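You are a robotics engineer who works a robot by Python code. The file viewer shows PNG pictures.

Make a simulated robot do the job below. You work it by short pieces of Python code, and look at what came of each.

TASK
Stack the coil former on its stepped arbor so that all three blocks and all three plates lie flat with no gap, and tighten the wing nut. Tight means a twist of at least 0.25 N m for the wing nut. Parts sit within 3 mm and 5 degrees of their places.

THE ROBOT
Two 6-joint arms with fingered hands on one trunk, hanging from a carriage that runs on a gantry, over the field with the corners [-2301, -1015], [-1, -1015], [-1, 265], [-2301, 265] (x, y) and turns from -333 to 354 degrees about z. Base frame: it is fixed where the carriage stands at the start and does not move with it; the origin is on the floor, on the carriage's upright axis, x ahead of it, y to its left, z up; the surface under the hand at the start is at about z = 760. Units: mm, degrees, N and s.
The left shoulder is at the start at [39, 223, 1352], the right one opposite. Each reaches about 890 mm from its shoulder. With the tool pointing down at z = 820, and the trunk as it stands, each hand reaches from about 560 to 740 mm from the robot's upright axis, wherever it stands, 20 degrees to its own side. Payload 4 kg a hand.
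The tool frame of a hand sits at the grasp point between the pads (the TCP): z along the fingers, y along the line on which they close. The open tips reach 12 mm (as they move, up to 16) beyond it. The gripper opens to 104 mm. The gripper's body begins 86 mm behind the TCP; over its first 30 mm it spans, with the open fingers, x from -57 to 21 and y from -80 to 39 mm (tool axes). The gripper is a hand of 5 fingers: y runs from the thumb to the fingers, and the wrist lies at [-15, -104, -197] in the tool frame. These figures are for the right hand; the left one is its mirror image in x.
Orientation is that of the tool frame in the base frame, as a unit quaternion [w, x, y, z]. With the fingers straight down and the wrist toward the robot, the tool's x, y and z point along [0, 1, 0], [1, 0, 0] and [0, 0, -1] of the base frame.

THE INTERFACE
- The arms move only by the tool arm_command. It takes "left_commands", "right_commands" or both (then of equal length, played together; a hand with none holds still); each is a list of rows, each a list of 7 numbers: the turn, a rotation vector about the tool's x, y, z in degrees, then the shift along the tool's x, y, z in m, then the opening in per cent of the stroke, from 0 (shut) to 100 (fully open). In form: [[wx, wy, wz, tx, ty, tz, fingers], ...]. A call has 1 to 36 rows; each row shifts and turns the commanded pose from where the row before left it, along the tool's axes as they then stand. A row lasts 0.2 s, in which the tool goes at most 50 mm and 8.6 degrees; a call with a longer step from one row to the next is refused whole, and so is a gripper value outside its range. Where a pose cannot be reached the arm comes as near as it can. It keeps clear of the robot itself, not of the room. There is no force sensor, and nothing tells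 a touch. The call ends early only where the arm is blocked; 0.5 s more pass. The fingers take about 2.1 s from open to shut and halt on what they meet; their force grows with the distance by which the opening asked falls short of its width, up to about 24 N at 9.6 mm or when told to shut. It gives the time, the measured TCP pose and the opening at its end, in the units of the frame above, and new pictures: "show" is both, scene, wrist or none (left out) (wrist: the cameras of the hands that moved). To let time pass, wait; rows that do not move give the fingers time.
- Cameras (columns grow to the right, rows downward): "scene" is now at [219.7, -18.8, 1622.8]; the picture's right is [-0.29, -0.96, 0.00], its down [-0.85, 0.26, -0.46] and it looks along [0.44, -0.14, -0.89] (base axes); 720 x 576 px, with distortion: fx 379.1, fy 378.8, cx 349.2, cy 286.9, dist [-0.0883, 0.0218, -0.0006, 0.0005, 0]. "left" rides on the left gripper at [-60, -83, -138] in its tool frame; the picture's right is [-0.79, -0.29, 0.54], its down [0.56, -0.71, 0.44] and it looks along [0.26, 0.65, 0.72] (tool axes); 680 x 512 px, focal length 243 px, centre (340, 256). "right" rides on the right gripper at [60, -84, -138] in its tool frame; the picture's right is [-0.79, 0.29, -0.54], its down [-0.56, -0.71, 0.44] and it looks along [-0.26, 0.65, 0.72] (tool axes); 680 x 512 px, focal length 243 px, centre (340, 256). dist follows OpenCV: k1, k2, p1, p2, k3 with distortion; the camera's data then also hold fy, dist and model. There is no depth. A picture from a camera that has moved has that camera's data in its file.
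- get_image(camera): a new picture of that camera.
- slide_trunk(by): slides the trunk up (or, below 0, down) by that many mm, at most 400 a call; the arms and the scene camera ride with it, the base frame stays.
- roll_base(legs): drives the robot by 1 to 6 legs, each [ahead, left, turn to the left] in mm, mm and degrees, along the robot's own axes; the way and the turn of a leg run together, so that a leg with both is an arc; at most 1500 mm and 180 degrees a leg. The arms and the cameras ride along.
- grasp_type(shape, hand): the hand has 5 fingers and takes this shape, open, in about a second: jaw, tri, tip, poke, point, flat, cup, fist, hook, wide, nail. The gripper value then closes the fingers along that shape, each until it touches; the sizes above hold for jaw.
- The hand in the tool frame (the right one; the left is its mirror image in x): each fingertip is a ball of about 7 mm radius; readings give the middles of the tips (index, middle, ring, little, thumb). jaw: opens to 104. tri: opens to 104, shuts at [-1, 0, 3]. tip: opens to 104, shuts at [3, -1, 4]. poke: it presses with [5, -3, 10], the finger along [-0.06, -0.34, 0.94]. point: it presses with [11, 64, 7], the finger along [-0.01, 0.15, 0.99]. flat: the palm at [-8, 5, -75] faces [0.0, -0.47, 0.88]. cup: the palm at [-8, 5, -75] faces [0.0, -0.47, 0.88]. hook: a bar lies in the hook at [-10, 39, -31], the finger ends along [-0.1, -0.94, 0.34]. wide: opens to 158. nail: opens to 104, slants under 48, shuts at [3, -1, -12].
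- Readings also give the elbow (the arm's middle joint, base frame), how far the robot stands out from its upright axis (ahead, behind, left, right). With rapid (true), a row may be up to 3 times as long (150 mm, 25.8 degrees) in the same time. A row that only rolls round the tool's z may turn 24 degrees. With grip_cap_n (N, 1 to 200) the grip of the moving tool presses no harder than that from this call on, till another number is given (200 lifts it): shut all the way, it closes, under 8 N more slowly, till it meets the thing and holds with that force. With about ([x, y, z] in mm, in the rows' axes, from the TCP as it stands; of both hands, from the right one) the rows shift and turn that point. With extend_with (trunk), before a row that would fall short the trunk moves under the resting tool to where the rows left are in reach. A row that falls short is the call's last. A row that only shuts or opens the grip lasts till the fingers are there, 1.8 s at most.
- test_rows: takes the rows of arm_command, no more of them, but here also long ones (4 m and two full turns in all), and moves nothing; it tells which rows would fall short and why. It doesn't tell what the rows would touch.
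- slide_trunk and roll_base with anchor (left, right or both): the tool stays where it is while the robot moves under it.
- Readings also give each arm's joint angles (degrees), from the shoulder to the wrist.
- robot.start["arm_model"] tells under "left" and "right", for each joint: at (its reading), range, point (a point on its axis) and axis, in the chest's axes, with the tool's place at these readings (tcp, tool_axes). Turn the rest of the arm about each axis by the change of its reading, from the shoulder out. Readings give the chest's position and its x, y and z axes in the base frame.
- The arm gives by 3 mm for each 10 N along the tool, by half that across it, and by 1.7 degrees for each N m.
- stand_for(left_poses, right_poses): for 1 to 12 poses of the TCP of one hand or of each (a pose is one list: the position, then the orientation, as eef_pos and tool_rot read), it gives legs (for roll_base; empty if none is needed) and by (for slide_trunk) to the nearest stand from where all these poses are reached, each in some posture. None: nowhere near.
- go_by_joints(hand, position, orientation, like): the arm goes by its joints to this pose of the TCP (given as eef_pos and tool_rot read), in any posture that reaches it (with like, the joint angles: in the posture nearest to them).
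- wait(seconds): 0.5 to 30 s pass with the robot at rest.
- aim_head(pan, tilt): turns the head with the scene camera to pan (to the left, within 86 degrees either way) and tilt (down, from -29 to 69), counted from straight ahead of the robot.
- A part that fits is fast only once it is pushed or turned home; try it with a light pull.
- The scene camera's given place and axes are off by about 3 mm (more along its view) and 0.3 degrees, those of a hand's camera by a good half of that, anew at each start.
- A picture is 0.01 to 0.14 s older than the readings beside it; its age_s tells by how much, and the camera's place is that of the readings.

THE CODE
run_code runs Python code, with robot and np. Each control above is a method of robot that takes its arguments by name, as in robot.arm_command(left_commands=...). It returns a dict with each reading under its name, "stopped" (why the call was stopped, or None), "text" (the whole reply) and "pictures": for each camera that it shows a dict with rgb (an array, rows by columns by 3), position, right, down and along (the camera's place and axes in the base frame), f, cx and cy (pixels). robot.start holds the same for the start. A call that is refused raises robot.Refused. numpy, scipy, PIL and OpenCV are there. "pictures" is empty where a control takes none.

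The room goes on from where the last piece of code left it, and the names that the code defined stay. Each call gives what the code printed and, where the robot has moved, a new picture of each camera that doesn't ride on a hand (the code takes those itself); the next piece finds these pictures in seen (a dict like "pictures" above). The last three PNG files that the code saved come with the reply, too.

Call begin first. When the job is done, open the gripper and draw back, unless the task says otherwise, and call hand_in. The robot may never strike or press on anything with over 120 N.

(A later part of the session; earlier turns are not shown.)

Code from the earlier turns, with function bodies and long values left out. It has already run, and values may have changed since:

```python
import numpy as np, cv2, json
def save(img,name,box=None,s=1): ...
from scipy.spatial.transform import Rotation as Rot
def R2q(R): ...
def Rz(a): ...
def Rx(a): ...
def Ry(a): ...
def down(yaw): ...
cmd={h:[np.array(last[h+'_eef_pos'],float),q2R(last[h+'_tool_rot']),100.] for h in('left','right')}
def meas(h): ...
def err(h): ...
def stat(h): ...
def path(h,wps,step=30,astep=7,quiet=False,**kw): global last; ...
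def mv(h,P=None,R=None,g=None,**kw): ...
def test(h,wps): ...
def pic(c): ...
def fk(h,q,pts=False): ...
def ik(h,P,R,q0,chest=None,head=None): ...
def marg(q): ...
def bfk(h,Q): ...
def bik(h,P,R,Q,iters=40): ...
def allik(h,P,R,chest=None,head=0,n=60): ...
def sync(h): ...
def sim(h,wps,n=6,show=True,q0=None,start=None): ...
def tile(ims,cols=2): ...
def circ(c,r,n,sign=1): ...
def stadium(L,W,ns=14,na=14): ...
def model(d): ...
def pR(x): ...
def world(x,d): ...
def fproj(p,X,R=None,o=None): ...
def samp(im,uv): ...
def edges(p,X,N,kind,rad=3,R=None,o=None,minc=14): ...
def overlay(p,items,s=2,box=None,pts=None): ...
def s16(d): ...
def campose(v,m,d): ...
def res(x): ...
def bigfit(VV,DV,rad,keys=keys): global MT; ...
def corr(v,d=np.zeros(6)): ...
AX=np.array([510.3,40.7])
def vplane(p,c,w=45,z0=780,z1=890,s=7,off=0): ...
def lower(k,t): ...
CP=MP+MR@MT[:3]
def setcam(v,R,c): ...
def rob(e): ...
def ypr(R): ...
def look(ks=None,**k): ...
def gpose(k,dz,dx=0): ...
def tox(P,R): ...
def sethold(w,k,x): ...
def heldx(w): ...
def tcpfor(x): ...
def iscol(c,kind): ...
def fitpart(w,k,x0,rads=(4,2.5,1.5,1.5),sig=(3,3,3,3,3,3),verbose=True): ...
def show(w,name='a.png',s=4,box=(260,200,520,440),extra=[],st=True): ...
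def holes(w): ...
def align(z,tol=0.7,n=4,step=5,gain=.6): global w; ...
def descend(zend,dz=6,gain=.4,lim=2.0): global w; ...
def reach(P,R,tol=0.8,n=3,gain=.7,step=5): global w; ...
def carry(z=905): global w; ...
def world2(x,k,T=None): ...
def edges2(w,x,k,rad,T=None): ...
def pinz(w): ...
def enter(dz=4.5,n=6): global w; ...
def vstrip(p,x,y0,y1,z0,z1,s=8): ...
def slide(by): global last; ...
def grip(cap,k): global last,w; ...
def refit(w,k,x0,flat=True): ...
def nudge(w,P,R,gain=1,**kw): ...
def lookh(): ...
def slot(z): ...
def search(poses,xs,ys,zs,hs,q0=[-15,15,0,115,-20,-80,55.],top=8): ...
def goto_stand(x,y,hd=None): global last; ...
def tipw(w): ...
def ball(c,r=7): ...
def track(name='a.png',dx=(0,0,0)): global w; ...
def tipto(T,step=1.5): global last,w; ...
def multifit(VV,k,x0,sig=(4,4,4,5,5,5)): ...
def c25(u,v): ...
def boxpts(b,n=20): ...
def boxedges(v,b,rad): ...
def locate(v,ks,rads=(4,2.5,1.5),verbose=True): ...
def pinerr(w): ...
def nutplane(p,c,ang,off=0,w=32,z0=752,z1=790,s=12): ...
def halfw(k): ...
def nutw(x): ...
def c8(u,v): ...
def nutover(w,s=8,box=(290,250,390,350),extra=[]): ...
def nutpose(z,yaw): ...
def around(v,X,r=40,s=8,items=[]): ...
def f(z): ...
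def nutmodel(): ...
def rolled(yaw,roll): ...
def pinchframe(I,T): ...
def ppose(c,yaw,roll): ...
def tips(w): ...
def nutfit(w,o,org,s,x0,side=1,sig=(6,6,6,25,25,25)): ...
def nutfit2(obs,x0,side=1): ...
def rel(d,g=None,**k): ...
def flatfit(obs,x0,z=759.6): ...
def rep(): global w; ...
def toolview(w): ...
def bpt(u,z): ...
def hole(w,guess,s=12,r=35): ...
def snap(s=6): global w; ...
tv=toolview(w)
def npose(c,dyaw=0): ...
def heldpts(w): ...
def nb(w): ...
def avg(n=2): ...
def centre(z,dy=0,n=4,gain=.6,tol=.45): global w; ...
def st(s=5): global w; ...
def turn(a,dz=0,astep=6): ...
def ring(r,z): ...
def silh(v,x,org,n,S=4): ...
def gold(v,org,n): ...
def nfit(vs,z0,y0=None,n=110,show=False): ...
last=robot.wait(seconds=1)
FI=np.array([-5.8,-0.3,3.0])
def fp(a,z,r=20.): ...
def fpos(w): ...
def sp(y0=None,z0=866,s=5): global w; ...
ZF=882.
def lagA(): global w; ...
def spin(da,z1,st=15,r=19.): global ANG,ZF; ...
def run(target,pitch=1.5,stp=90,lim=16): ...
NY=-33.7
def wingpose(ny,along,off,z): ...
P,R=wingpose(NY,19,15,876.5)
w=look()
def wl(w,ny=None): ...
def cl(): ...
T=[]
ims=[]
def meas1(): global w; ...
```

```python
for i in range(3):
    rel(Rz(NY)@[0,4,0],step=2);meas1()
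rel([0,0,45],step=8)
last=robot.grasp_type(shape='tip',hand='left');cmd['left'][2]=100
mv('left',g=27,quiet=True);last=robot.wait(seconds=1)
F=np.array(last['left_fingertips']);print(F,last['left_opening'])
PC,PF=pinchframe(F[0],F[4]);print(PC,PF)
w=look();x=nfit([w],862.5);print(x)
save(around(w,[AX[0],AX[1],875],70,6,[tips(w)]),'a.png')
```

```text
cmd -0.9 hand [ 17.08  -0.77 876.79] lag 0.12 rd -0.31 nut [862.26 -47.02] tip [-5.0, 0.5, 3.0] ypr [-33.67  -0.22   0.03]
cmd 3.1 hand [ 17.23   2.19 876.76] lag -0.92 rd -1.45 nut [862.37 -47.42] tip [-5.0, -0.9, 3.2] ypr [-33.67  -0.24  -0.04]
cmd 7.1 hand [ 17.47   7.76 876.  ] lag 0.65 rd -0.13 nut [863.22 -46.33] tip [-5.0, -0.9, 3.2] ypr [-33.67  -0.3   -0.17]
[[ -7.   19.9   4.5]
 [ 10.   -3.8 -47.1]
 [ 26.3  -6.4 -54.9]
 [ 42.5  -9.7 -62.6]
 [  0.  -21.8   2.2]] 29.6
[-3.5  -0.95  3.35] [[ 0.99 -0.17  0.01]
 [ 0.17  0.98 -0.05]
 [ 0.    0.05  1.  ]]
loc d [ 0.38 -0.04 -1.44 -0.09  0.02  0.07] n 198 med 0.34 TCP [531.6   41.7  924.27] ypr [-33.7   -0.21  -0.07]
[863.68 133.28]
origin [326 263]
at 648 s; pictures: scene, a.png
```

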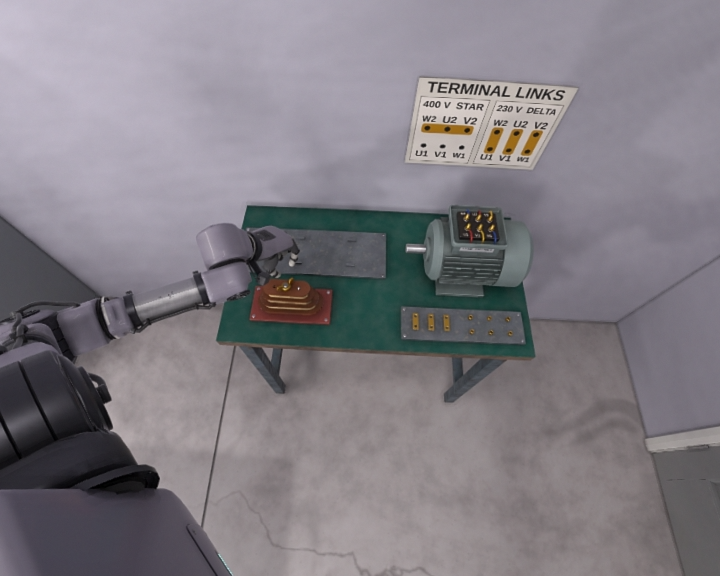

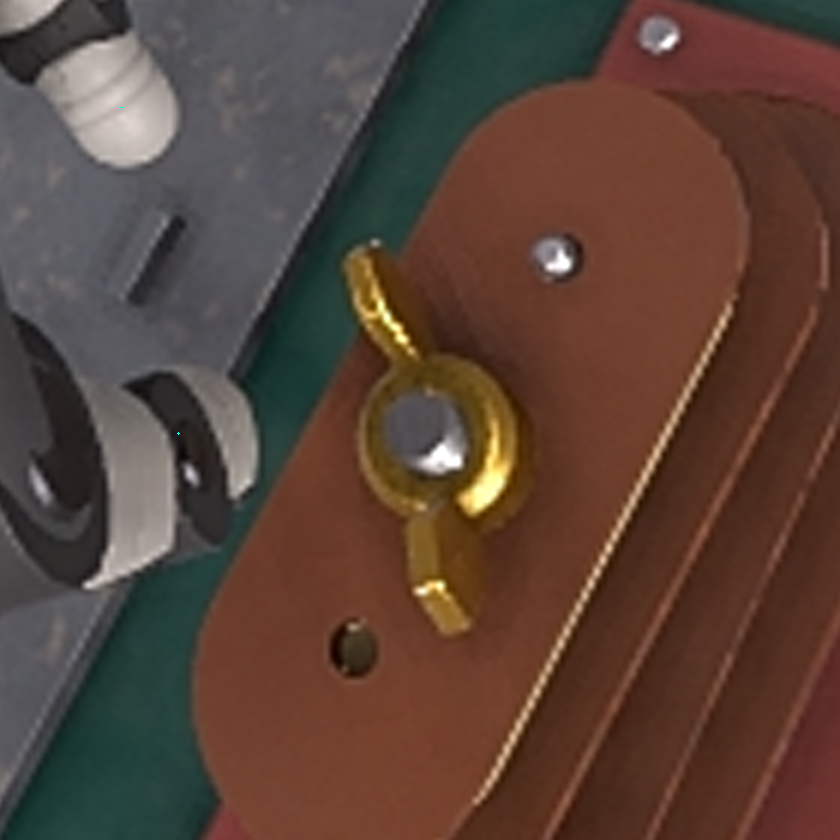

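```python
NY=-46.8;PYW=-8.
P,R=ppose([AX[0],AX[1],905],PYW,0);nudge(w,P,R,step=10,quiet=True);w=look()
P,R=ppose([AX[0],AX[1],877.5],PYW,0);nudge(w,P,R,step=5,quiet=True);w=look();reach(P,R,n=3,tol=.8)
HB=PC.copy()
T=[]
def meas2():
    global w,NY
    w=look(verbose=False);x=nfit([w],862.5,NY);NY=x[1]
    t=(tips(w)-[AX[0],AX[1],0])@Rz(NY)
    dr=np.degrees(Rot.from_matrix(w['R']@cmd['left'][1].T).as_rotvec());dm=np.degrees(Rot.from_matrix(meas('left')[1]@cmd['left'][1].T).as_rotvec())
    T.append((ypr(cmd['left'][1])[0],dr[2],dm[2],x[1]))
    print('cmd %.1f twist cam %.2f rd %.2f nut %.1f z %.1f'%(T[-1][0],dr[2],dm[2],x[1],x[0]),'idx',t[0].round(1),'thumb',t[1].round(1),'lag',(cmd['left'][0]-w['P']).round(1),last['left_fingertips'][0],last['left_fingertips'][4])
meas2()
for i in range(6):
    turn(-4,astep=2);meas2()
save(around(w,[AX[0],AX[1],875],55,8,[tips(w)]),'a.png')
```

```text
loc d [ 0.39 -0.05 -0.59 -0.08  0.08  0.06] n 207 med 0.39 TCP [511.49  44.41 908.43] ypr [ 1.82 -3.16 -0.77]
loc d [ 1.53 -0.14  0.39 -0.02 -0.12  0.03] n 214 med 0.41 TCP [511.21  44.83 880.8 ] ypr [ 1.08 -3.27 -0.07]
loc d [0.48 0.17 0.44 0.07 0.05 0.06] n 209 med 0.42 TCP [511.65  44.31 880.55] ypr [ 1.67 -2.62 -0.54]
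cmd 1.7 twist cam 0.02 rd -0.26 nut -45.9 z 862.3 idx [ 17.1  13.6 877.1] thumb [-16.3 -12.5 877.4] lag [-0.5 -0.9  0.1] [-7.0, 19.9, 4.5] [0.0, -21.8, 2.2]
cmd -2.3 twist cam -0.10 rd -0.07 nut -42.8 z 861.2 idx [ 18.   10.8 877.4] thumb [-18.4 -10.8 877.6] lag [ 0.4 -1.  -0.2] [-7.0, 19.9, 4.5] [0.0, -21.8, 2.2]
cmd -6.3 twist cam -0.19 rd -0.21 nut -41.9 z 861.4 idx [ 18.4   9.3 876.9] thumb [-19.7  -9.1 877.3] lag [ 0.6 -1.4  0.2] [-7.0, 19.9, 4.5] [0.0, -21.8, 2.2]
cmd -10.3 twist cam 0.10 rd -0.03 nut -43.0 z 861.3 idx [ 19.2   8.8 878.2] thumb [-19.7  -7.9 878.5] lag [ 0.1 -1.3 -1.1] [-7.0, 19.9, 4.5] [0.0, -21.8, 2.2]
cmd -14.3 twist cam 0.07 rd -0.01 nut -42.5 z 861.4 idx [ 19.1   7.  877.9] thumb [-20.2  -6.8 877.1] lag [ 0.8 -1.7 -0.7] [-7.0, 19.9, 4.5] [-0.6, -21.2, 3.2]
cmd -18.3 twist cam 0.06 rd -0.03 nut -43.6 z 861.7 idx [ 18.7   5.6 877.7] thumb [-20.2  -7.8 877.2] lag [ 1.5 -1.9 -0.5] [-7.0, 19.9, 4.5] [-2.4, -21.0, 3.0]
cmd -22.3 twist cam 0.15 rd -0.06 nut -49.1 z 862.1 idx [ 17.8   6.3 878.3] thumb [-20.5  -8.1 877. ] lag [ 1.  -2.  -0.7] [-6.7, 18.9, 3.9] [-2.2, -21.8, 3.3]
origin [297 249]
at 656 s; pictures: scene, a.png
```

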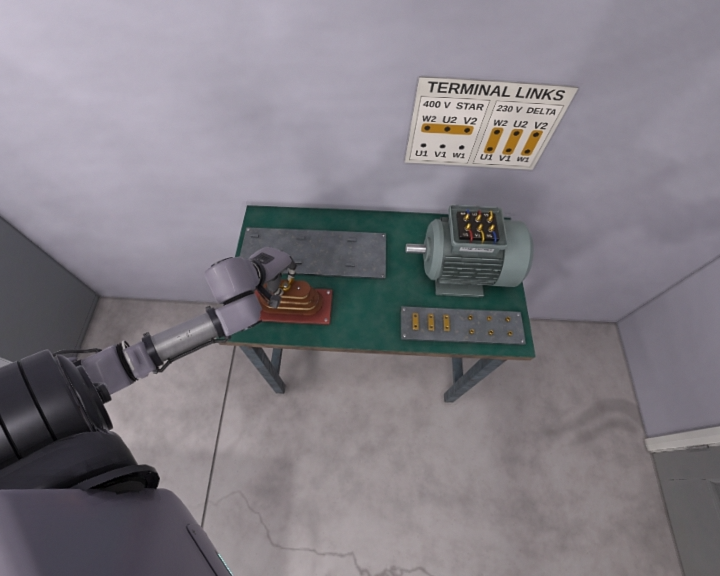

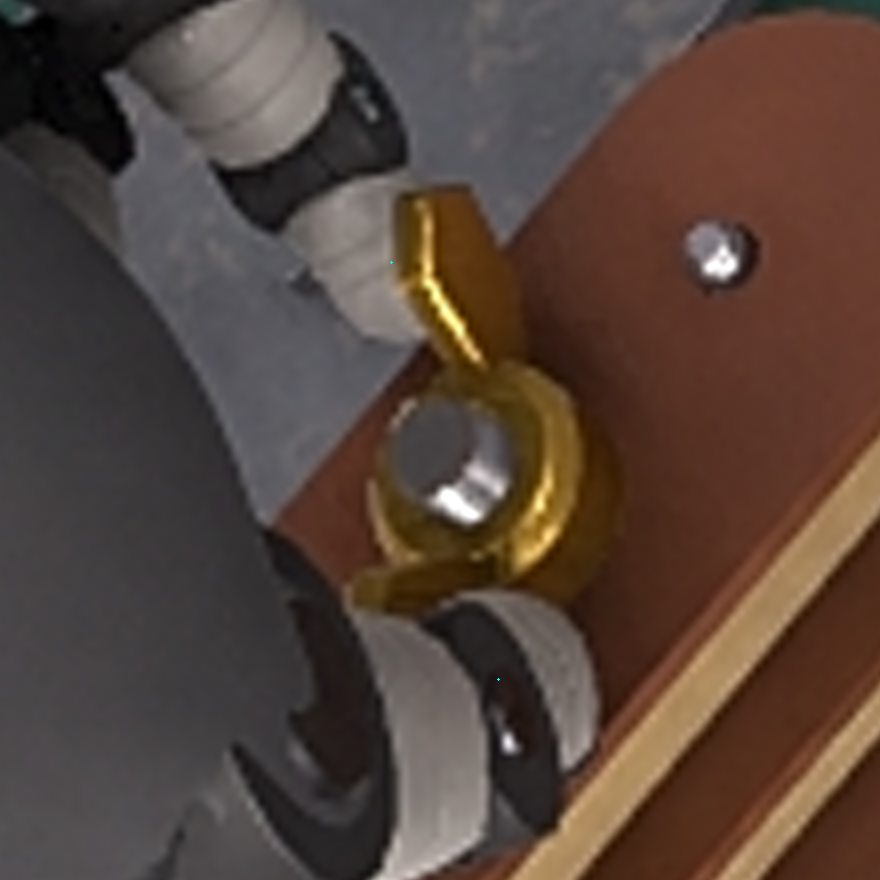

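```python
for i in range(10):
    turn(-8,astep=2.7);NY-=7;meas2()
    if T[-1][1]>.7 or abs(last['left_fingertips'][4][0])>7: break
save(around(w,[AX[0],AX[1],875],55,8,[tips(w)]),'a.png');print(last['left_joint angles'])
```

```text
cmd -30.3 twist cam 0.47 rd 0.27 nut -56.0 z 861.3 idx [ 18.    6.1 878.2] thumb [-20.6  -7.7 876.8] lag [ 0.7 -2.1 -0.5] [-6.7, 18.9, 3.9] [-2.2, -21.8, 3.3]
cmd -38.3 twist cam 0.31 rd 0.21 nut -64.2 z 861.3 idx [ 18.    6.3 877.7] thumb [-20.3  -8.1 876. ] lag [ 0.4 -2.2  0. ] [-6.7, 18.9, 3.9] [-2.8, -21.8, 3.6]
cmd -46.3 twist cam 0.38 rd 0.30 nut -71.5 z 860.8 idx [ 18.    6.1 877.5] thumb [-19.3  -7.5 877. ] lag [ 0.3 -2.3  0.2] [-6.7, 18.9, 3.9] [-2.9, -20.6, 2.4]
cmd -54.3 twist cam 0.41 rd 0.15 nut -77.6 z 860.9 idx [ 18.7   5.9 877.9] thumb [-20.5  -7.7 876.6] lag [-0.5 -1.8 -0.2] [-6.7, 18.9, 3.9] [-3.4, -22.5, 3.3]
cmd -62.3 twist cam 0.32 rd 0.27 nut -85.7 z 860.9 idx [ 19.    5.9 878.2] thumb [-21.   -8.3 876.7] lag [-0.5 -1.7 -0.5] [-6.8, 19.2, 3.9] [-3.7, -23.1, 3.4]
cmd -70.3 twist cam 0.50 rd 0.40 nut -92.5 z 860.8 idx [ 19.8   5.6 876.5] thumb [-21.7  -7.9 876.4] lag [-0.6 -2.2 -0.2] [-7.2, 20.3, 5.4] [-3.7, -23.1, 3.4]
cmd -78.3 twist cam 0.28 rd 0.30 nut -100.4 z 860.6 idx [ 20.3   5.8 876.3] thumb [-21.   -7.3 875.3] lag [-1.  -1.5 -0. ] [-7.2, 20.3, 5.4] [-3.6, -22.9, 4.3]
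cmd -86.3 twist cam 0.34 rd 0.49 nut -108.2 z 860.9 idx [ 20.6   6.1 877.3] thumb [-20.8  -8.  876. ] lag [-1.1 -1.6 -0.4] [-7.0, 21.0, 4.8] [-4.4, -22.7, 4.0]
cmd -94.3 twist cam 0.27 rd 0.24 nut -114.0 z 861.2 idx [ 20.4   6.1 877.1] thumb [-21.6  -6.4 875.7] lag [-2.1 -1.5 -0.2] [-7.0, 21.0, 4.8] [-4.4, -22.7, 4.0]
cmd -102.3 twist cam 0.58 rd 0.53 nut -122.7 z 861.5 idx [ 20.3   6.  877.7] thumb [-20.6  -8.7 877.1] lag [-1.8 -1.4 -0.8] [-7.0, 21.0, 4.8] [-6.2, -22.4, 3.4]
origin [299 249]
[-7.9, 50.8, 0.0, 88.5, 88.7, -63.6, -70.0]
at 667 s; pictures: scene, a.png
```

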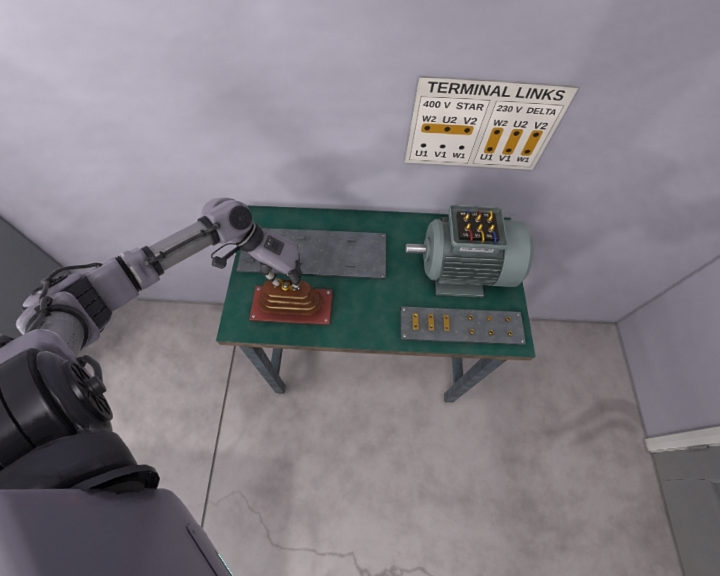

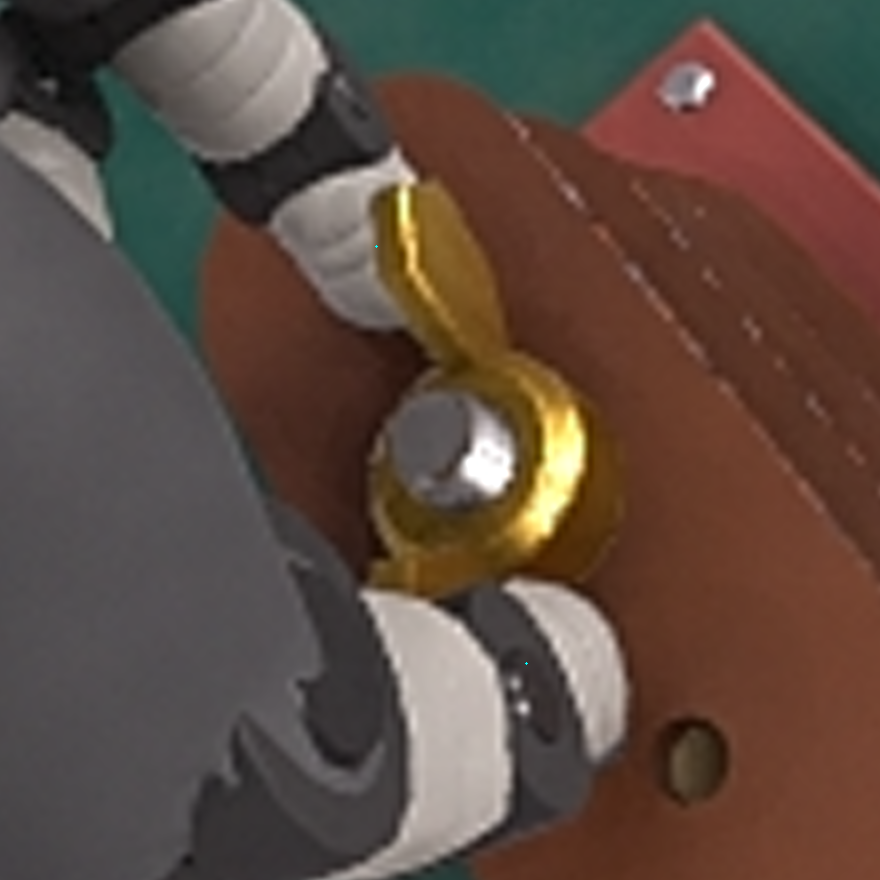

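```python
P,R,g=cmd['left'];c=P+R@HB
sim('left',[(c-Rz(a)@R@HB,Rz(a)@R,0) for a in (-15,-30,-40)],n=3)
for i in range(5):
    turn(-6,astep=2);NY-=5;meas2()
    if T[-1][1]>.95 or abs(last['left_fingertips'][4][0])>10: break
save(around(w,[AX[0],AX[1],875],55,8,[tips(w)]),'a.png');print(last['left_joint angles'])
```

```text
[513.3   37.51 880.65] [  1.  47.   0.  81.  87. -80. -84.] ok True marg 35 elbow [ 301.  264. 1160.]
[512.6   36.87 880.65] [  9.  42.   0.  75.  81. -93. -97.] ok True marg 22 elbow [ 312.  227. 1149.]
[512.06  36.55 880.65] [  13.   39.    0.   71.   76. -102. -106.] ok True marg 13 elbow [ 318.  202. 1143.]
cmd -108.3 twist cam 0.86 rd 0.76 nut -128.3 z 860.9 idx [ 20.7   6.4 876.4] thumb [-20.8  -9.6 875.1] lag [-1.9 -0.7  0.5] [-7.0, 21.0, 4.8] [-7.2, -23.4, 4.0]
cmd -114.3 twist cam 0.92 rd 0.93 nut -134.4 z 862.2 idx [ 20.8   6.3 877.6] thumb [-20.6  -9.8 876.6] lag [-1.7 -0.5 -0.8] [-7.0, 21.0, 4.8] [-7.2, -23.4, 4.0]
cmd -120.3 twist cam 0.90 rd 0.93 nut -140.1 z 861.6 idx [ 21.1   6.7 877.1] thumb [-21.3  -9.8 876.2] lag [-2.1 -0.8 -0.5] [-6.7, 22.1, 5.1] [-7.2, -23.4, 4.0]
cmd -126.3 twist cam 0.82 rd 0.61 nut -145.0 z 861.6 idx [ 21.    6.4 876.6] thumb [-21.8  -8.  877.1] lag [-2.3 -0.5 -0.1] [-6.7, 22.1, 5.1] [-6.1, -23.0, 2.7]
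cmd -132.3 twist cam 0.96 rd 0.89 nut -149.3 z 861.9 idx [ 21.1   5.9 877.2] thumb [-22.3  -7.5 876.7] lag [-2.4 -0.2 -0.6] [-6.7, 22.1, 5.1] [-6.2, -23.3, 3.5]
origin [299 248]
[7.7, 42.8, 0.0, 75.6, 81.8, -92.2, -96.5]
at 671 s; pictures: scene, a.png
```

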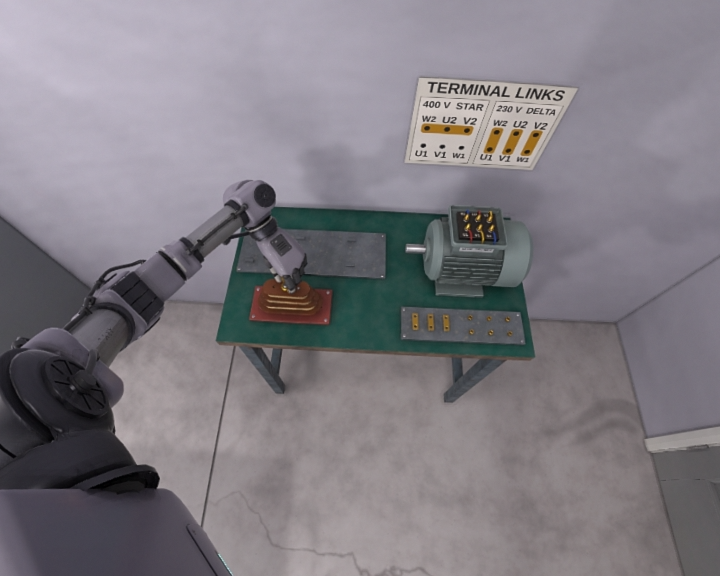

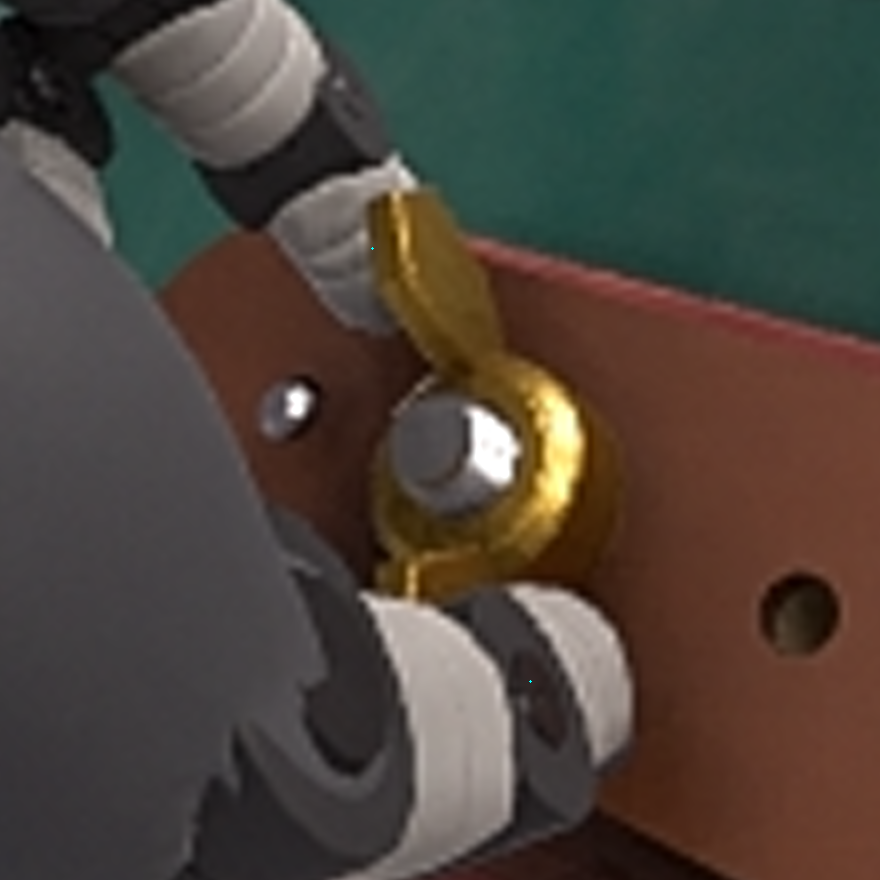

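```python
for a in (4,4,6,8):
    turn(a,astep=2);meas2()
turn(-6,astep=2);meas2()
save(around(w,[AX[0],AX[1],875],55,8,[tips(w)]),'a.png')
```

```text
cmd -128.3 twist cam 0.50 rd 0.40 nut -150.0 z 861.1 idx [ 21.    6.5 876.6] thumb [-22.1  -7.7 876.7] lag [-1.6 -1.  -0.1] [-6.7, 22.1, 5.1] [-3.7, -23.1, 3.1]
cmd -124.3 twist cam 0.20 rd 0.17 nut -150.0 z 861.2 idx [ 20.5   7.3 876.2] thumb [-20.6  -8.6 876.6] lag [-1.3 -1.6  0.4] [-6.7, 22.1, 5.1] [-3.1, -21.8, 2.8]
cmd -118.3 twist cam -0.19 rd -0.14 nut -150.2 z 860.9 idx [ 18.    7.3 876.4] thumb [-19.4  -8.7 875.4] lag [-0.6 -2.   0.5] [-6.9, 19.6, 4.7] [-0.9, -20.7, 3.8]
cmd -110.3 twist cam -0.24 rd -0.27 nut -150.6 z 861.3 idx [ 16.2  11.  875.7] thumb [-20.4 -10.8 876. ] lag [-1.5 -1.3  1.1] [-6.9, 19.6, 4.7] [-0.1, -22.5, 2.6]
cmd -116.3 twist cam 0.00 rd -0.02 nut -150.7 z 861.4 idx [ 17.    8.4 876.2] thumb [-22.8  -9.4 876.7] lag [-1.3 -2.1  0.6] [-6.9, 19.6, 4.7] [0.8, -23.2, 2.4]
origin [296 248]
at 676 s; pictures: scene, a.png
```

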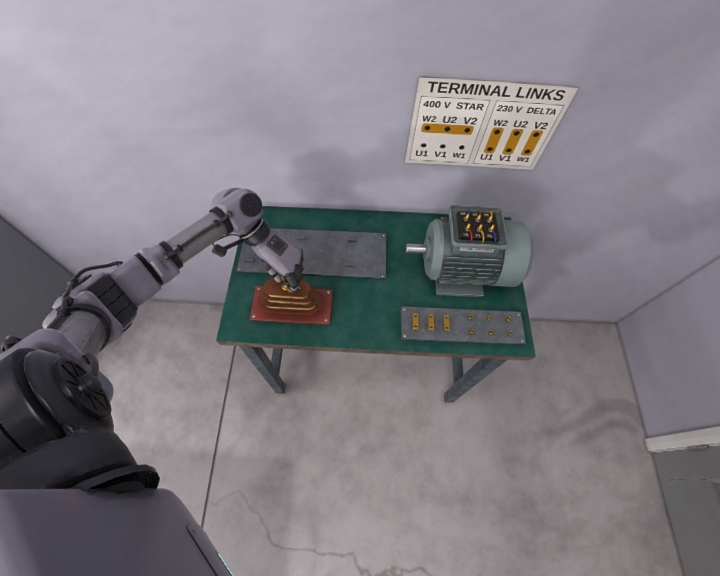

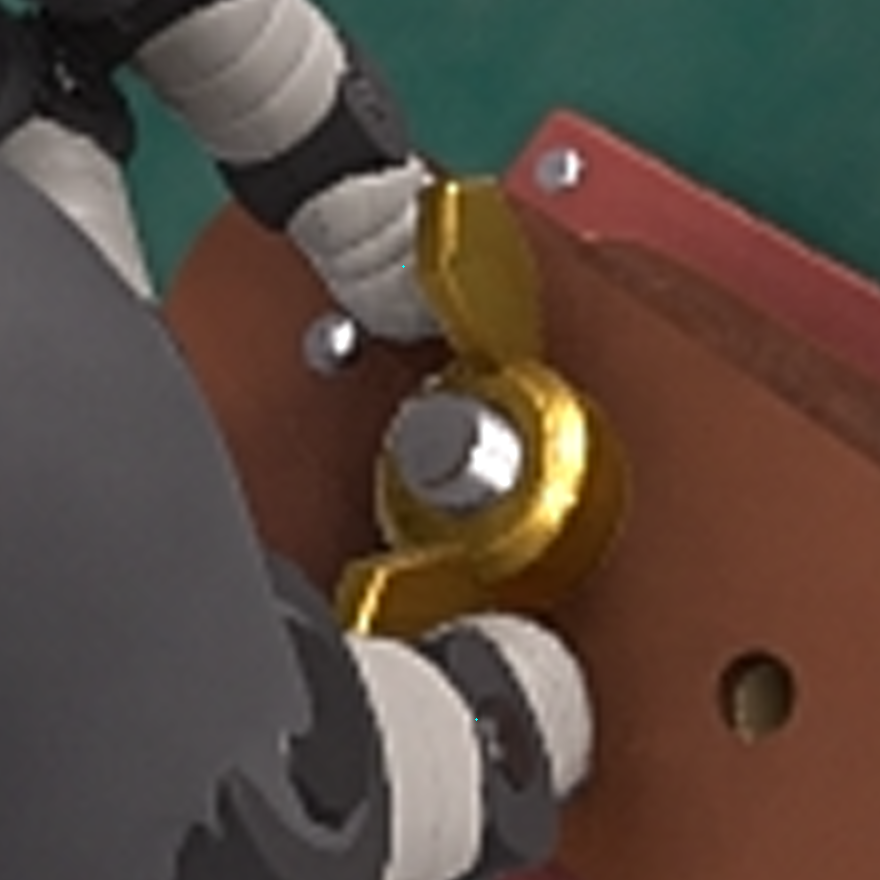

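```python
turn(8,astep=3)
rel([0,0,50],step=8);w=look();print(nfit([w],861.5));wa=w
turn(60);w=look();print(nfit([w],861.5));wb=w
rel([-40,0,30],step=15)
turn(50);sync('left')
def campos(c,yaw,pitch):
    R=Rz(yaw)@Ry(-pitch)@down(0);return np.array(c,float)-R@CP,R
for c,yw,pt in [((405,15,868),25,70),((405,15,868),25,60),((400,30,868),30,55)]:
    P,R=campos(c,yw,pt);print('TCP',P,'wrist',P+R@[15,-104,-197],'thumb',P+R@[0,-52,-30],'body',P+R@[0,-80,-86],P+R@[-21,-80,-86])
    sim('left',[(P+[0,0,70],R,0),(P,R,0)])
    d=R.T@(np.array([AX[0],AX[1],862])-c);print(fproj(tv,(CP+d)[None]))
save(tile([around(v,[AX[0],AX[1],870],80,4,[]) for v in (wa,wb)],2),'a.png')
```

```text
loc d [ 0.49 -0.78 -0.87 -0.09 -0.16  0.04] n 147 med 0.28 TCP [513.97  38.93 931.36] ypr [-108.32   -2.55   -0.7 ]
[863.02  29.79]
loc d [ 0.55  0.08  0.49 -0.05 -0.04  0.09] n 228 med 0.34 TCP [515.2   43.51 929.98] ypr [-48.09  -2.74  -0.75]
[861.7   30.24]
TCP [523.14 136.64 899.84] wrist [316.78  56.97 869.49] thumb [481.47 117.21 861.23] body [425.1   90.93 854.07] [433.97  71.9  854.07]
[523.14 136.64 969.84] [-20.  19.   0.  78. -97. -79. 128.] ok True marg 24 elbow [ 117.  249. 1080.]
[523.14 136.64 899.84] [ -14.   15.    0.   58. -103.  -81.  141.] ok True marg 31 elbow [ 131.  209. 1066.]
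[[513.61 285.88]]
TCP [525.96 137.96 871.83] wrist [317.87  57.48 880.27] thumb [478.85 116.   841.8 ] body [422.21  89.58 845.55] [431.09  70.55 845.55]
[525.96 137.96 941.83] [-21.  18.   0.  80. -89. -74. 125.] ok True marg 25 elbow [ 112.  250. 1080.]
[525.96 137.96 871.83] [-15.  15.   0.  61. -96. -73. 138.] ok True marg 34 elbow [ 125.  213. 1067.]
[[479.62 244.72]]
TCP [509.54 162.9  857.73] wrist [310.63  65.38 885.54] thumb [462.43 135.7  832.35] body [408.8  104.73 841.53] [419.3   86.54 841.53]
[509.54 162.9  927.73] [-23.  18.   0.  83. -82. -76. 122.] ok True marg 25 elbow [ 102.  257. 1083.]
[509.54 162.9  857.73] [-17.  15.   0.  64. -89. -74. 135.] ok True marg 37 elbow [ 114.  220. 1069.]
[[533.22 182.42]]
origin [304 247]
origin [306 246]
at 685 s; pictures: scene, a.png
```

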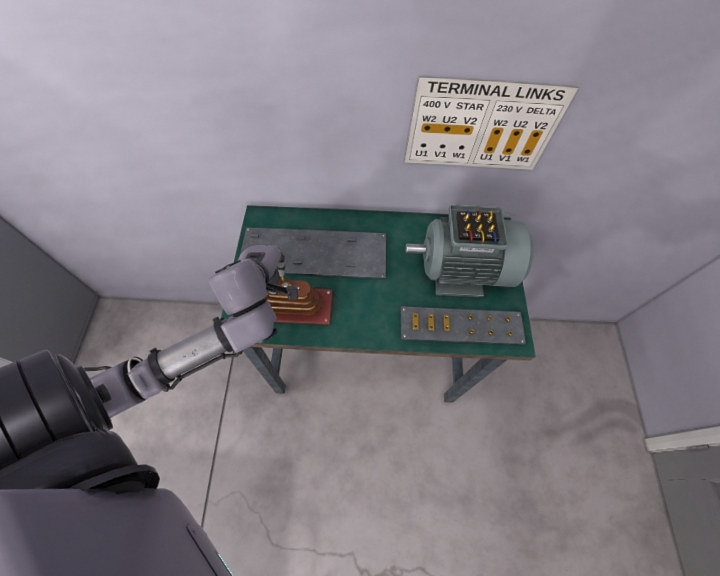

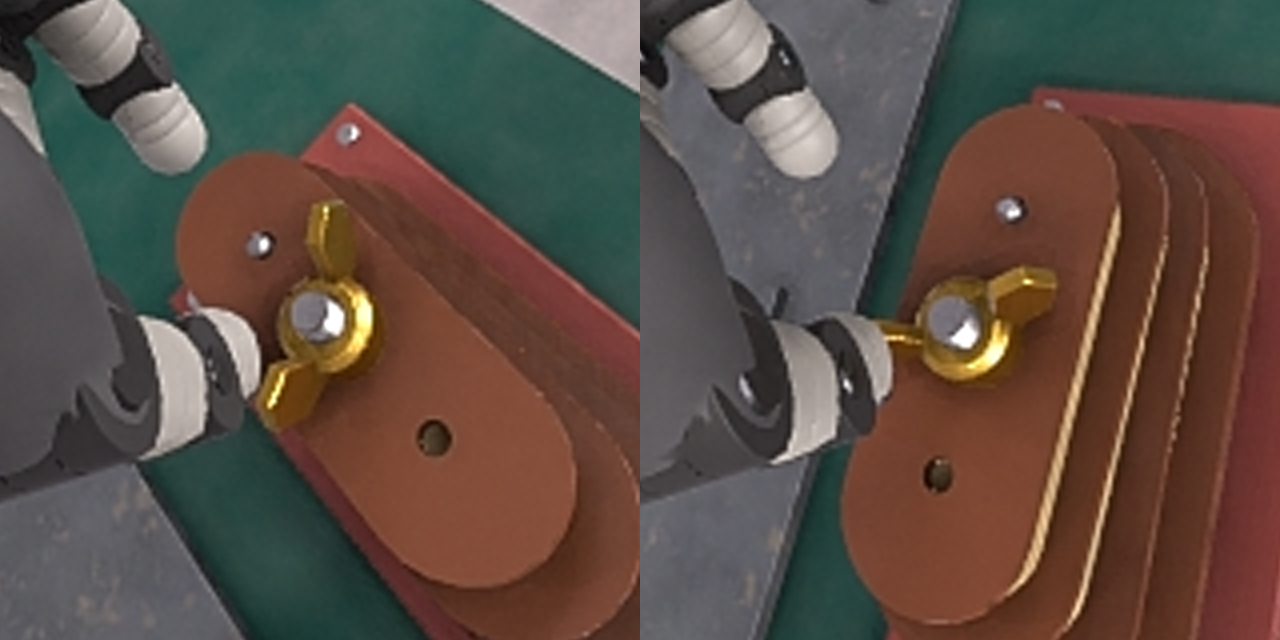

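```python
P,R=campos((402,35,866),32,66)
print('TCP',P,'wrist',P+R@[15,-104,-197],'thumb',P+R@[0,-52,-30],'body',P+R@[0,-80,-86])
d=R.T@(np.array([AX[0],AX[1],862])-[402,35,866]);print(fproj(tv,(CP+d)[None]))
sim('left',[(P+[0,0,100],R,0),(P,R,0)])
mv('left',P+[0,0,100],R,27,step=20,astep=5)
mv('left',P,R,27,step=12)
w=look();print(w['position']);ws1=w
save(w['rgb'],'a.png',None,1.5)
save(vstrip(w,510.3,10,72,850,892,14),'b.png')
```

```text
TCP [505.99 171.11 886.7 ] wrist [309.54  66.04 871.82] thumb [464.81 145.38 851.4 ] body [411.76 112.23 848.6 ]
[[603.47 203.82]]
[505.99 171.11 986.7 ] [-25.  20.   0.  86. -88. -84. 121.] ok True marg 23 elbow [ 107.  270. 1089.]
[505.99 171.11 886.7 ] [-16.  15.   0.  60. -96. -83. 139.] ok True marg 32 elbow [ 120.  216. 1067.]
left t 687.8 pos [507.1 170.5 986.7] err [ 1.11 -0.61 -0.  ] rot [-0.03 -0.24 -0.06] open 30.2 J [-24.7, 19.8, 0.0, 86.0, -88.2, -83.8, 121.3]
left t 690.1 pos [504.3 170.8 885.8] err [-1.69 -0.31 -0.9 ] rot [ 0.1  -0.21  0.02] open 30.2 J [-15.5, 14.8, 0.0, 59.5, -95.8, -83.3, 139.2]
no edges
[401.78  34.59 866.7 ]
at 690 s; pictures: scene, a.png, b.png
```

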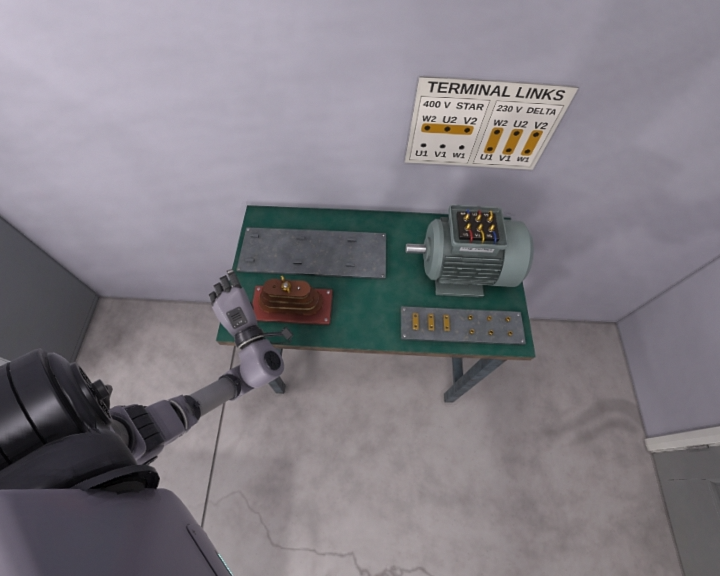

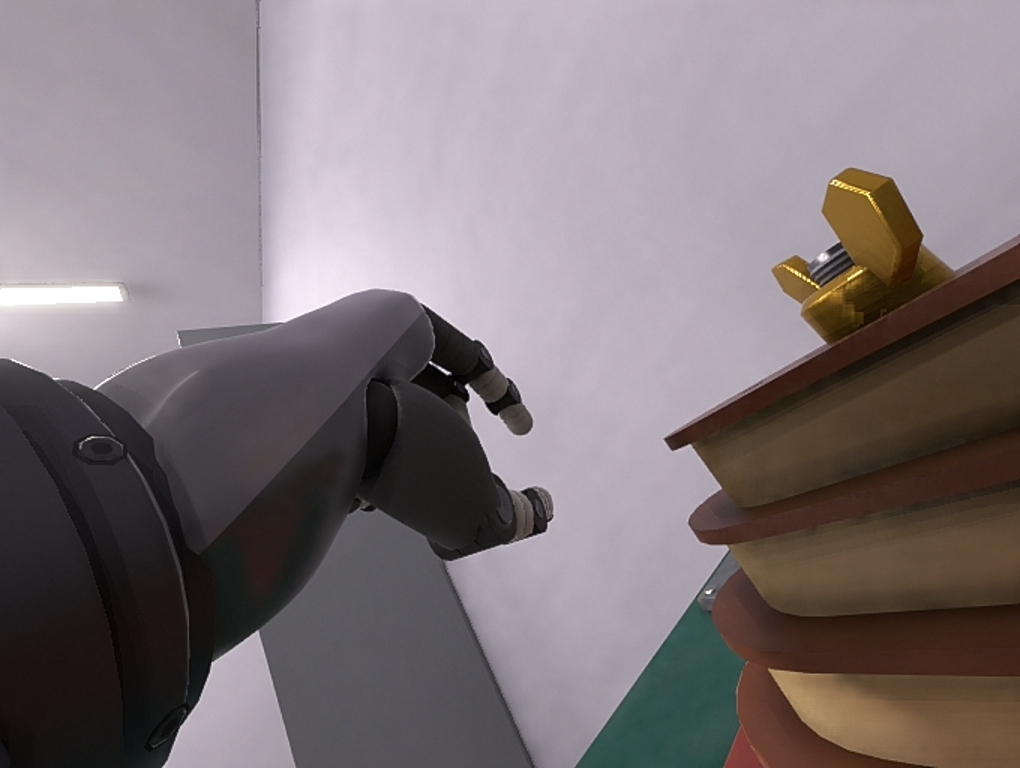

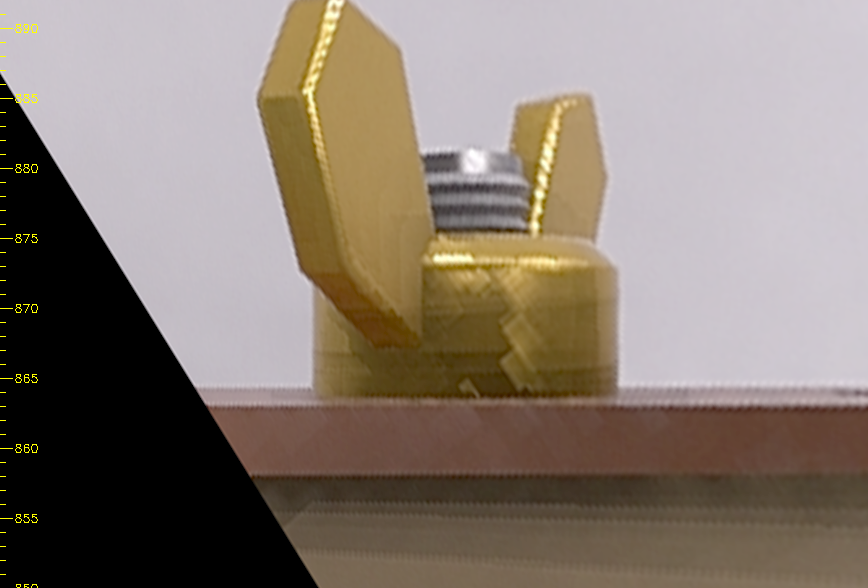

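```python
rel([0,0,100],step=15)
mv('left',[470,60,980],down(10),27,step=20,astep=5)
for ys in ([64,45,25,5],[-116,-135,-155,-175]):
    search([ppose([AX[0],AX[1],877.5],y,0) for y in ys],range(-260,-5,30),range(-300,261,40),[1360,1400,1440,1480],range(-95,6,10),top=6)
sim('left',[ppose([AX[0],AX[1],920],64,0)+(0,)]+[ppose([AX[0],AX[1],877.5],y,0)+(0,) for y in (64,40,10)])
```

```text
left t 695.2 pos [469.2  60.2 978.4] err [-0.8  0.2 -1.6] rot [ 0.34 -0.13 -0.18] open 30.2 J [-22.5, 31.7, 0.0, 127.0, -6.1, -88.1, 70.9]
[-110. -300. 1400.  -15.] [35. 37. 42. 42.]
[ -80. -300. 1440.  -15.] [34. 36. 40. 36.]
[ -50. -300. 1440.  -15.] [34. 37. 41. 37.]
[ -20. -300. 1440.  -15.] [34. 36. 41. 37.]
[-110. -260. 1440.  -25.] [34. 43. 47. 37.]
[ -80. -220. 1480.  -25.] [34. 36. 39. 33.]
[[ 20.  12.   0.  63. -29. -80.  89.]
 [ 14.  14.   0.  72. -24. -71.  73.]
 [  8.  19.   0.  78. -13. -61.  55.]
 [  5.  24.   0.  82.   3. -52.  34.]]
[ -50.   20. 1480.  -65.] [26. 39. 42. 27.]
[ -50.  -20. 1480.  -65.] [25. 34. 43. 29.]
[ -20.  220. 1480.  -75.] [25. 42. 44. 27.]
[ -50.  220. 1480.  -75.] [27. 46. 40. 25.]
[ -20.  260. 1480.  -75.] [31. 47. 40. 25.]
[ -80.  -20. 1480.  -65.] [32. 41. 35. 24.]
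[[ -36.   59.    0.   83.  121.  -36.  -92.]
 [ -27.   56.    0.   77.  112.  -55. -103.]
 [ -18.   52.    0.   72.  100.  -73. -113.]
 [ -10.   47.    0.   69.   87.  -88. -125.]]
[507.13  42.44 923.36] [   7.   12.    0.   90.  -26. -113.  108.] ok True marg 2 elbow [ 203.  113. 1066.]
[507.13  42.44 880.86] [   7.   11.    0.   83.  -26. -107.  112.] ok True marg 3 elbow [ 196.  109. 1064.]
[508.11  43.58 880.86] [ -2.  12.   0.  92. -28. -93.  94.] ok True marg 10 elbow [ 165.  148. 1059.]
[509.85  44.28 880.86] [-12.  18.   0. 101. -21. -74.  74.] ok True marg 25 elbow [ 146.  213. 1069.]
at 695 s; pictures: scene
```

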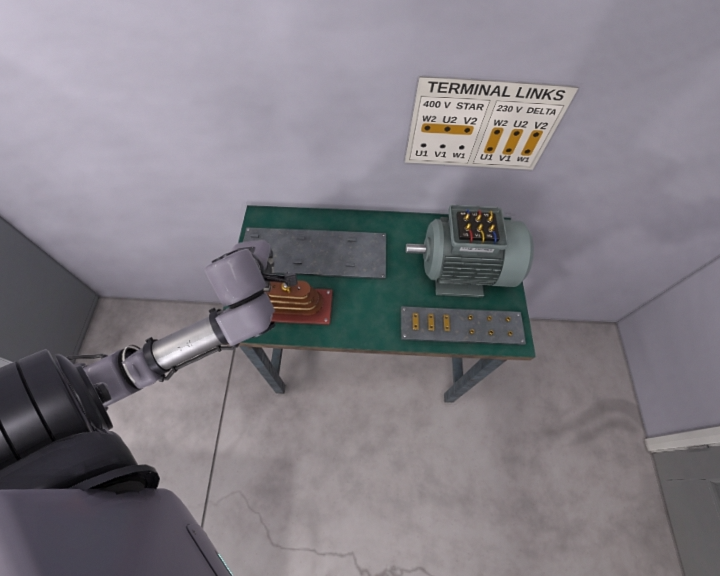

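```python
ps=[ppose([AX[0],AX[1],920],64,0)]+[ppose([AX[0],AX[1],877.5],y,0) for y in (64,45,25,5,-15)]
search(ps,range(-280,-79,20),range(-160,21,30),[1397],[-45],top=6)
print(last['right_eef_pos'],last['robot x, y, heading'])
```

```text
[-240. -160. 1397.  -45.] [21. 29. 38. 49. 40. 26.]
[-260. -160. 1397.  -45.] [25. 20. 34. 43. 39. 26.]
[-240. -130. 1397.  -45.] [20. 27. 36. 48. 44. 30.]
[-240. -100. 1397.  -45.] [20. 25. 35. 46. 46. 33.]
[-240.  -70. 1397.  -45.] [19. 21. 34. 45. 48. 36.]
[-220. -160. 1397.  -45.] [18. 26. 35. 48. 41. 25.]
[[ 15.  35.   0.  64.  -5. -94. 105.]
 [ 18.  32.   0.  54.  -8. -86. 106.]
 [  7.  35.   0.  66.  -5. -77.  95.]
 [ -2.  40.   0.  74.  -0. -65.  83.]
 [ -9.  45.   0.  77.   8. -50.  70.]
 [-14.  50.   0.  77.  21. -36.  50.]]
[53.6, -608.2, 1198.6] [-83.5, -22.2, -44.7]
at 695 s; pictures: none, as the robot has not moved
```

```python
goto_stand(-240,-100)
P,R=ppose([AX[0],AX[1],935],66,0)
sim('left',[([470,40,980],down(30),0),(P,R,0)])
path('left',[([470,40,980],down(30),27),(P,R,27)],step=20,astep=5)
w=look();print(nfit([w],861.5),last['left_fingertips'])
P,R=ppose([AX[0],AX[1],903],66,0);nudge(w,P,R,step=8,quiet=True);w=look();x=nfit([w],861.5);print(x)
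print((tips(w)-[AX[0],AX[1],0])@Rz(30))
save(around(w,[AX[0],AX[1],875],70,6,[tips(w)]),'a.png')
```

```text
None [-236.9, -91.0, -44.9] [-239.0, -94.8, 1397.1]
[470.  40. 980.] [ -4.  44.   0.  99.   8. -87.  82.] ok True marg 21 elbow [ 124.  197. 1149.]
[507.07  42.33 938.36] [ 23.  28.   0.  61. -13. -99. 105.] ok True marg 16 elbow [ 167.   45. 1131.]
left t 701.9 pos [508.3  42.3 940.8] err [ 1.23 -0.03  2.44] rot [-0.12 -0.   -0.12] open 30.2 J [23.5, 28.4, 0.0, 61.3, -12.6, -98.9, 104.9]
loc d [ 0.76  0.13 -1.   -0.04 -0.14 -0.04] n 98 med 0.3 TCP [509.87  42.64 939.93] ypr [75.37 -2.83 -0.63]
[865.07  29.73] [[-6.9, 19.6, 4.7], [10.5, -4.1, -47.5], [26.0, -6.2, -55.0], [41.9, -8.9, -62.3], [0.2, -22.6, 3.2]]
loc d [ 0.53  0.06 -0.65  0.01 -0.01 -0.06] n 124 med 0.32 TCP [506.85  40.97 904.87] ypr [75.35 -2.9  -0.56]
[863.22  29.43]
[[ 16.01  11.17 901.23]
 [-18.72 -13.86 900.53]]
origin [297 245]
at 703 s; pictures: scene, a.png
```

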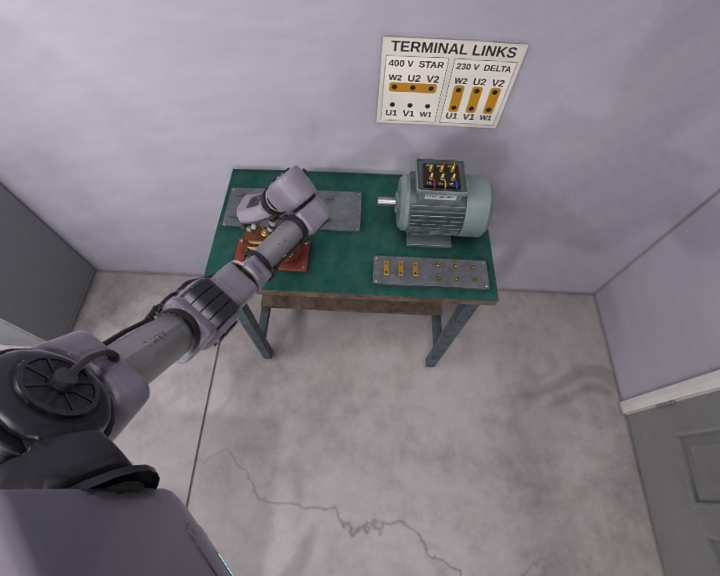

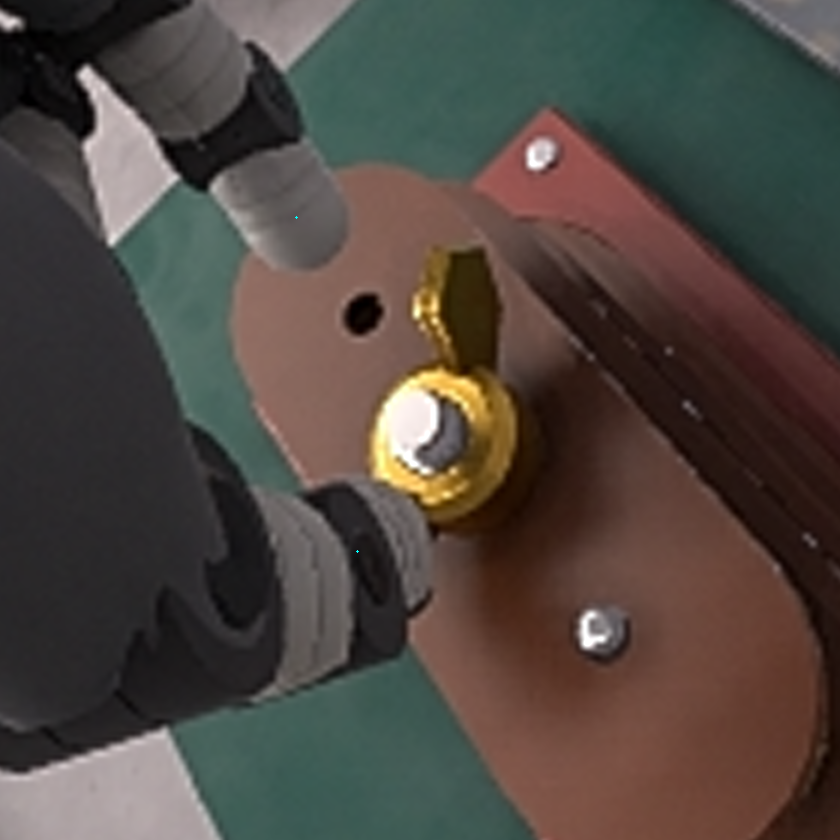

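```python
P,R=ppose([AX[0],AX[1],877.3],66,0);nudge(w,P,R,step=5,quiet=True);w=look();reach(P,R,n=2,tol=.9)
NY=30.;T=[];meas2()
for i in range(12):
    turn(-5,astep=2);meas2()
    if T[-1][1]-T[0][1]>1.35 or abs(last['left_fingertips'][4][0])>10: break
save(around(w,[AX[0],AX[1],875],55,8,[tips(w)]),'a.png')
```

```text
loc d [ 1.02 -0.84 -0.81 -0.16 -0.16 -0.01] n 89 med 0.32 TCP [505.5   42.51 882.49] ypr [75.87 -3.45 -0.55]
loc d [ 0.68 -0.43 -0.68 -0.09 -0.05 -0.03] n 104 med 0.34 TCP [507.42  43.   879.78] ypr [75.9  -2.77 -0.51]
loc d [ 0.64 -0.69 -0.45 -0.13 -0.07 -0.05] n 100 med 0.29 TCP [507.23  42.86 880.51] ypr [75.45 -3.22 -0.42]
cmd 75.4 twist cam 0.01 rd -0.02 nut 30.8 z 862.8 idx [ 17.5  12.4 876.9] thumb [-17.6 -12.2 876. ] lag [-1.9 -0.1 -0.8] [-6.9, 19.6, 4.7] [0.2, -22.6, 3.2]
cmd 70.4 twist cam 0.02 rd 0.10 nut 31.3 z 862.8 idx [ 18.2  10.3 877.5] thumb [-19.  -10.8 876.4] lag [-1.9  0.5 -1.3] [-6.9, 19.6, 4.7] [0.2, -22.6, 3.2]
cmd 65.4 twist cam -0.05 rd 0.09 nut 30.6 z 863.0 idx [ 18.6   8.7 876.7] thumb [-20.1  -9.5 875.8] lag [-1.6  0.8 -0.6] [-6.9, 19.6, 4.7] [0.2, -22.6, 3.2]
cmd 60.4 twist cam 0.12 rd 0.14 nut 29.8 z 863.4 idx [ 20.8   7.6 877.4] thumb [-20.   -8.6 875.5] lag [-2.1  0.1 -0.6] [-7.4, 20.3, 4.1] [-0.5, -23.1, 3.5]
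cmd 55.4 twist cam 0.52 rd 0.49 nut 31.7 z 863.3 idx [ 21.9   6.  878.7] thumb [-21.3  -7.3 876.4] lag [-1.3  0.4 -1.2] [-7.4, 21.7, 3.5] [-1.8, -23.2, 3.1]
cmd 50.4 twist cam 0.90 rd 1.03 nut 27.3 z 864.2 idx [ 21.8   6.  878.5] thumb [-21.1  -7.6 877.7] lag [-1.6  0.6 -2.5] [-6.9, 21.5, 4.9] [-1.8, -23.2, 3.1]
cmd 45.4 twist cam 1.35 rd 1.35 nut 24.8 z 863.4 idx [ 21.8   5.1 878.1] thumb [-21.   -6.1 876.3] lag [-1.6 -0.2 -1.1] [-7.4, 20.7, 3.9] [-1.8, -23.2, 3.1]
cmd 40.4 twist cam 2.23 rd 2.29 nut 25.8 z 863.2 idx [ 21.7   4.9 878.4] thumb [-19.9  -6.2 876.7] lag [-0.7 -0.7 -1.8] [-6.6, 21.0, 4.3] [-5.1, -22.0, 3.5]
origin [299 251]
at 713 s; pictures: scene, a.png
```

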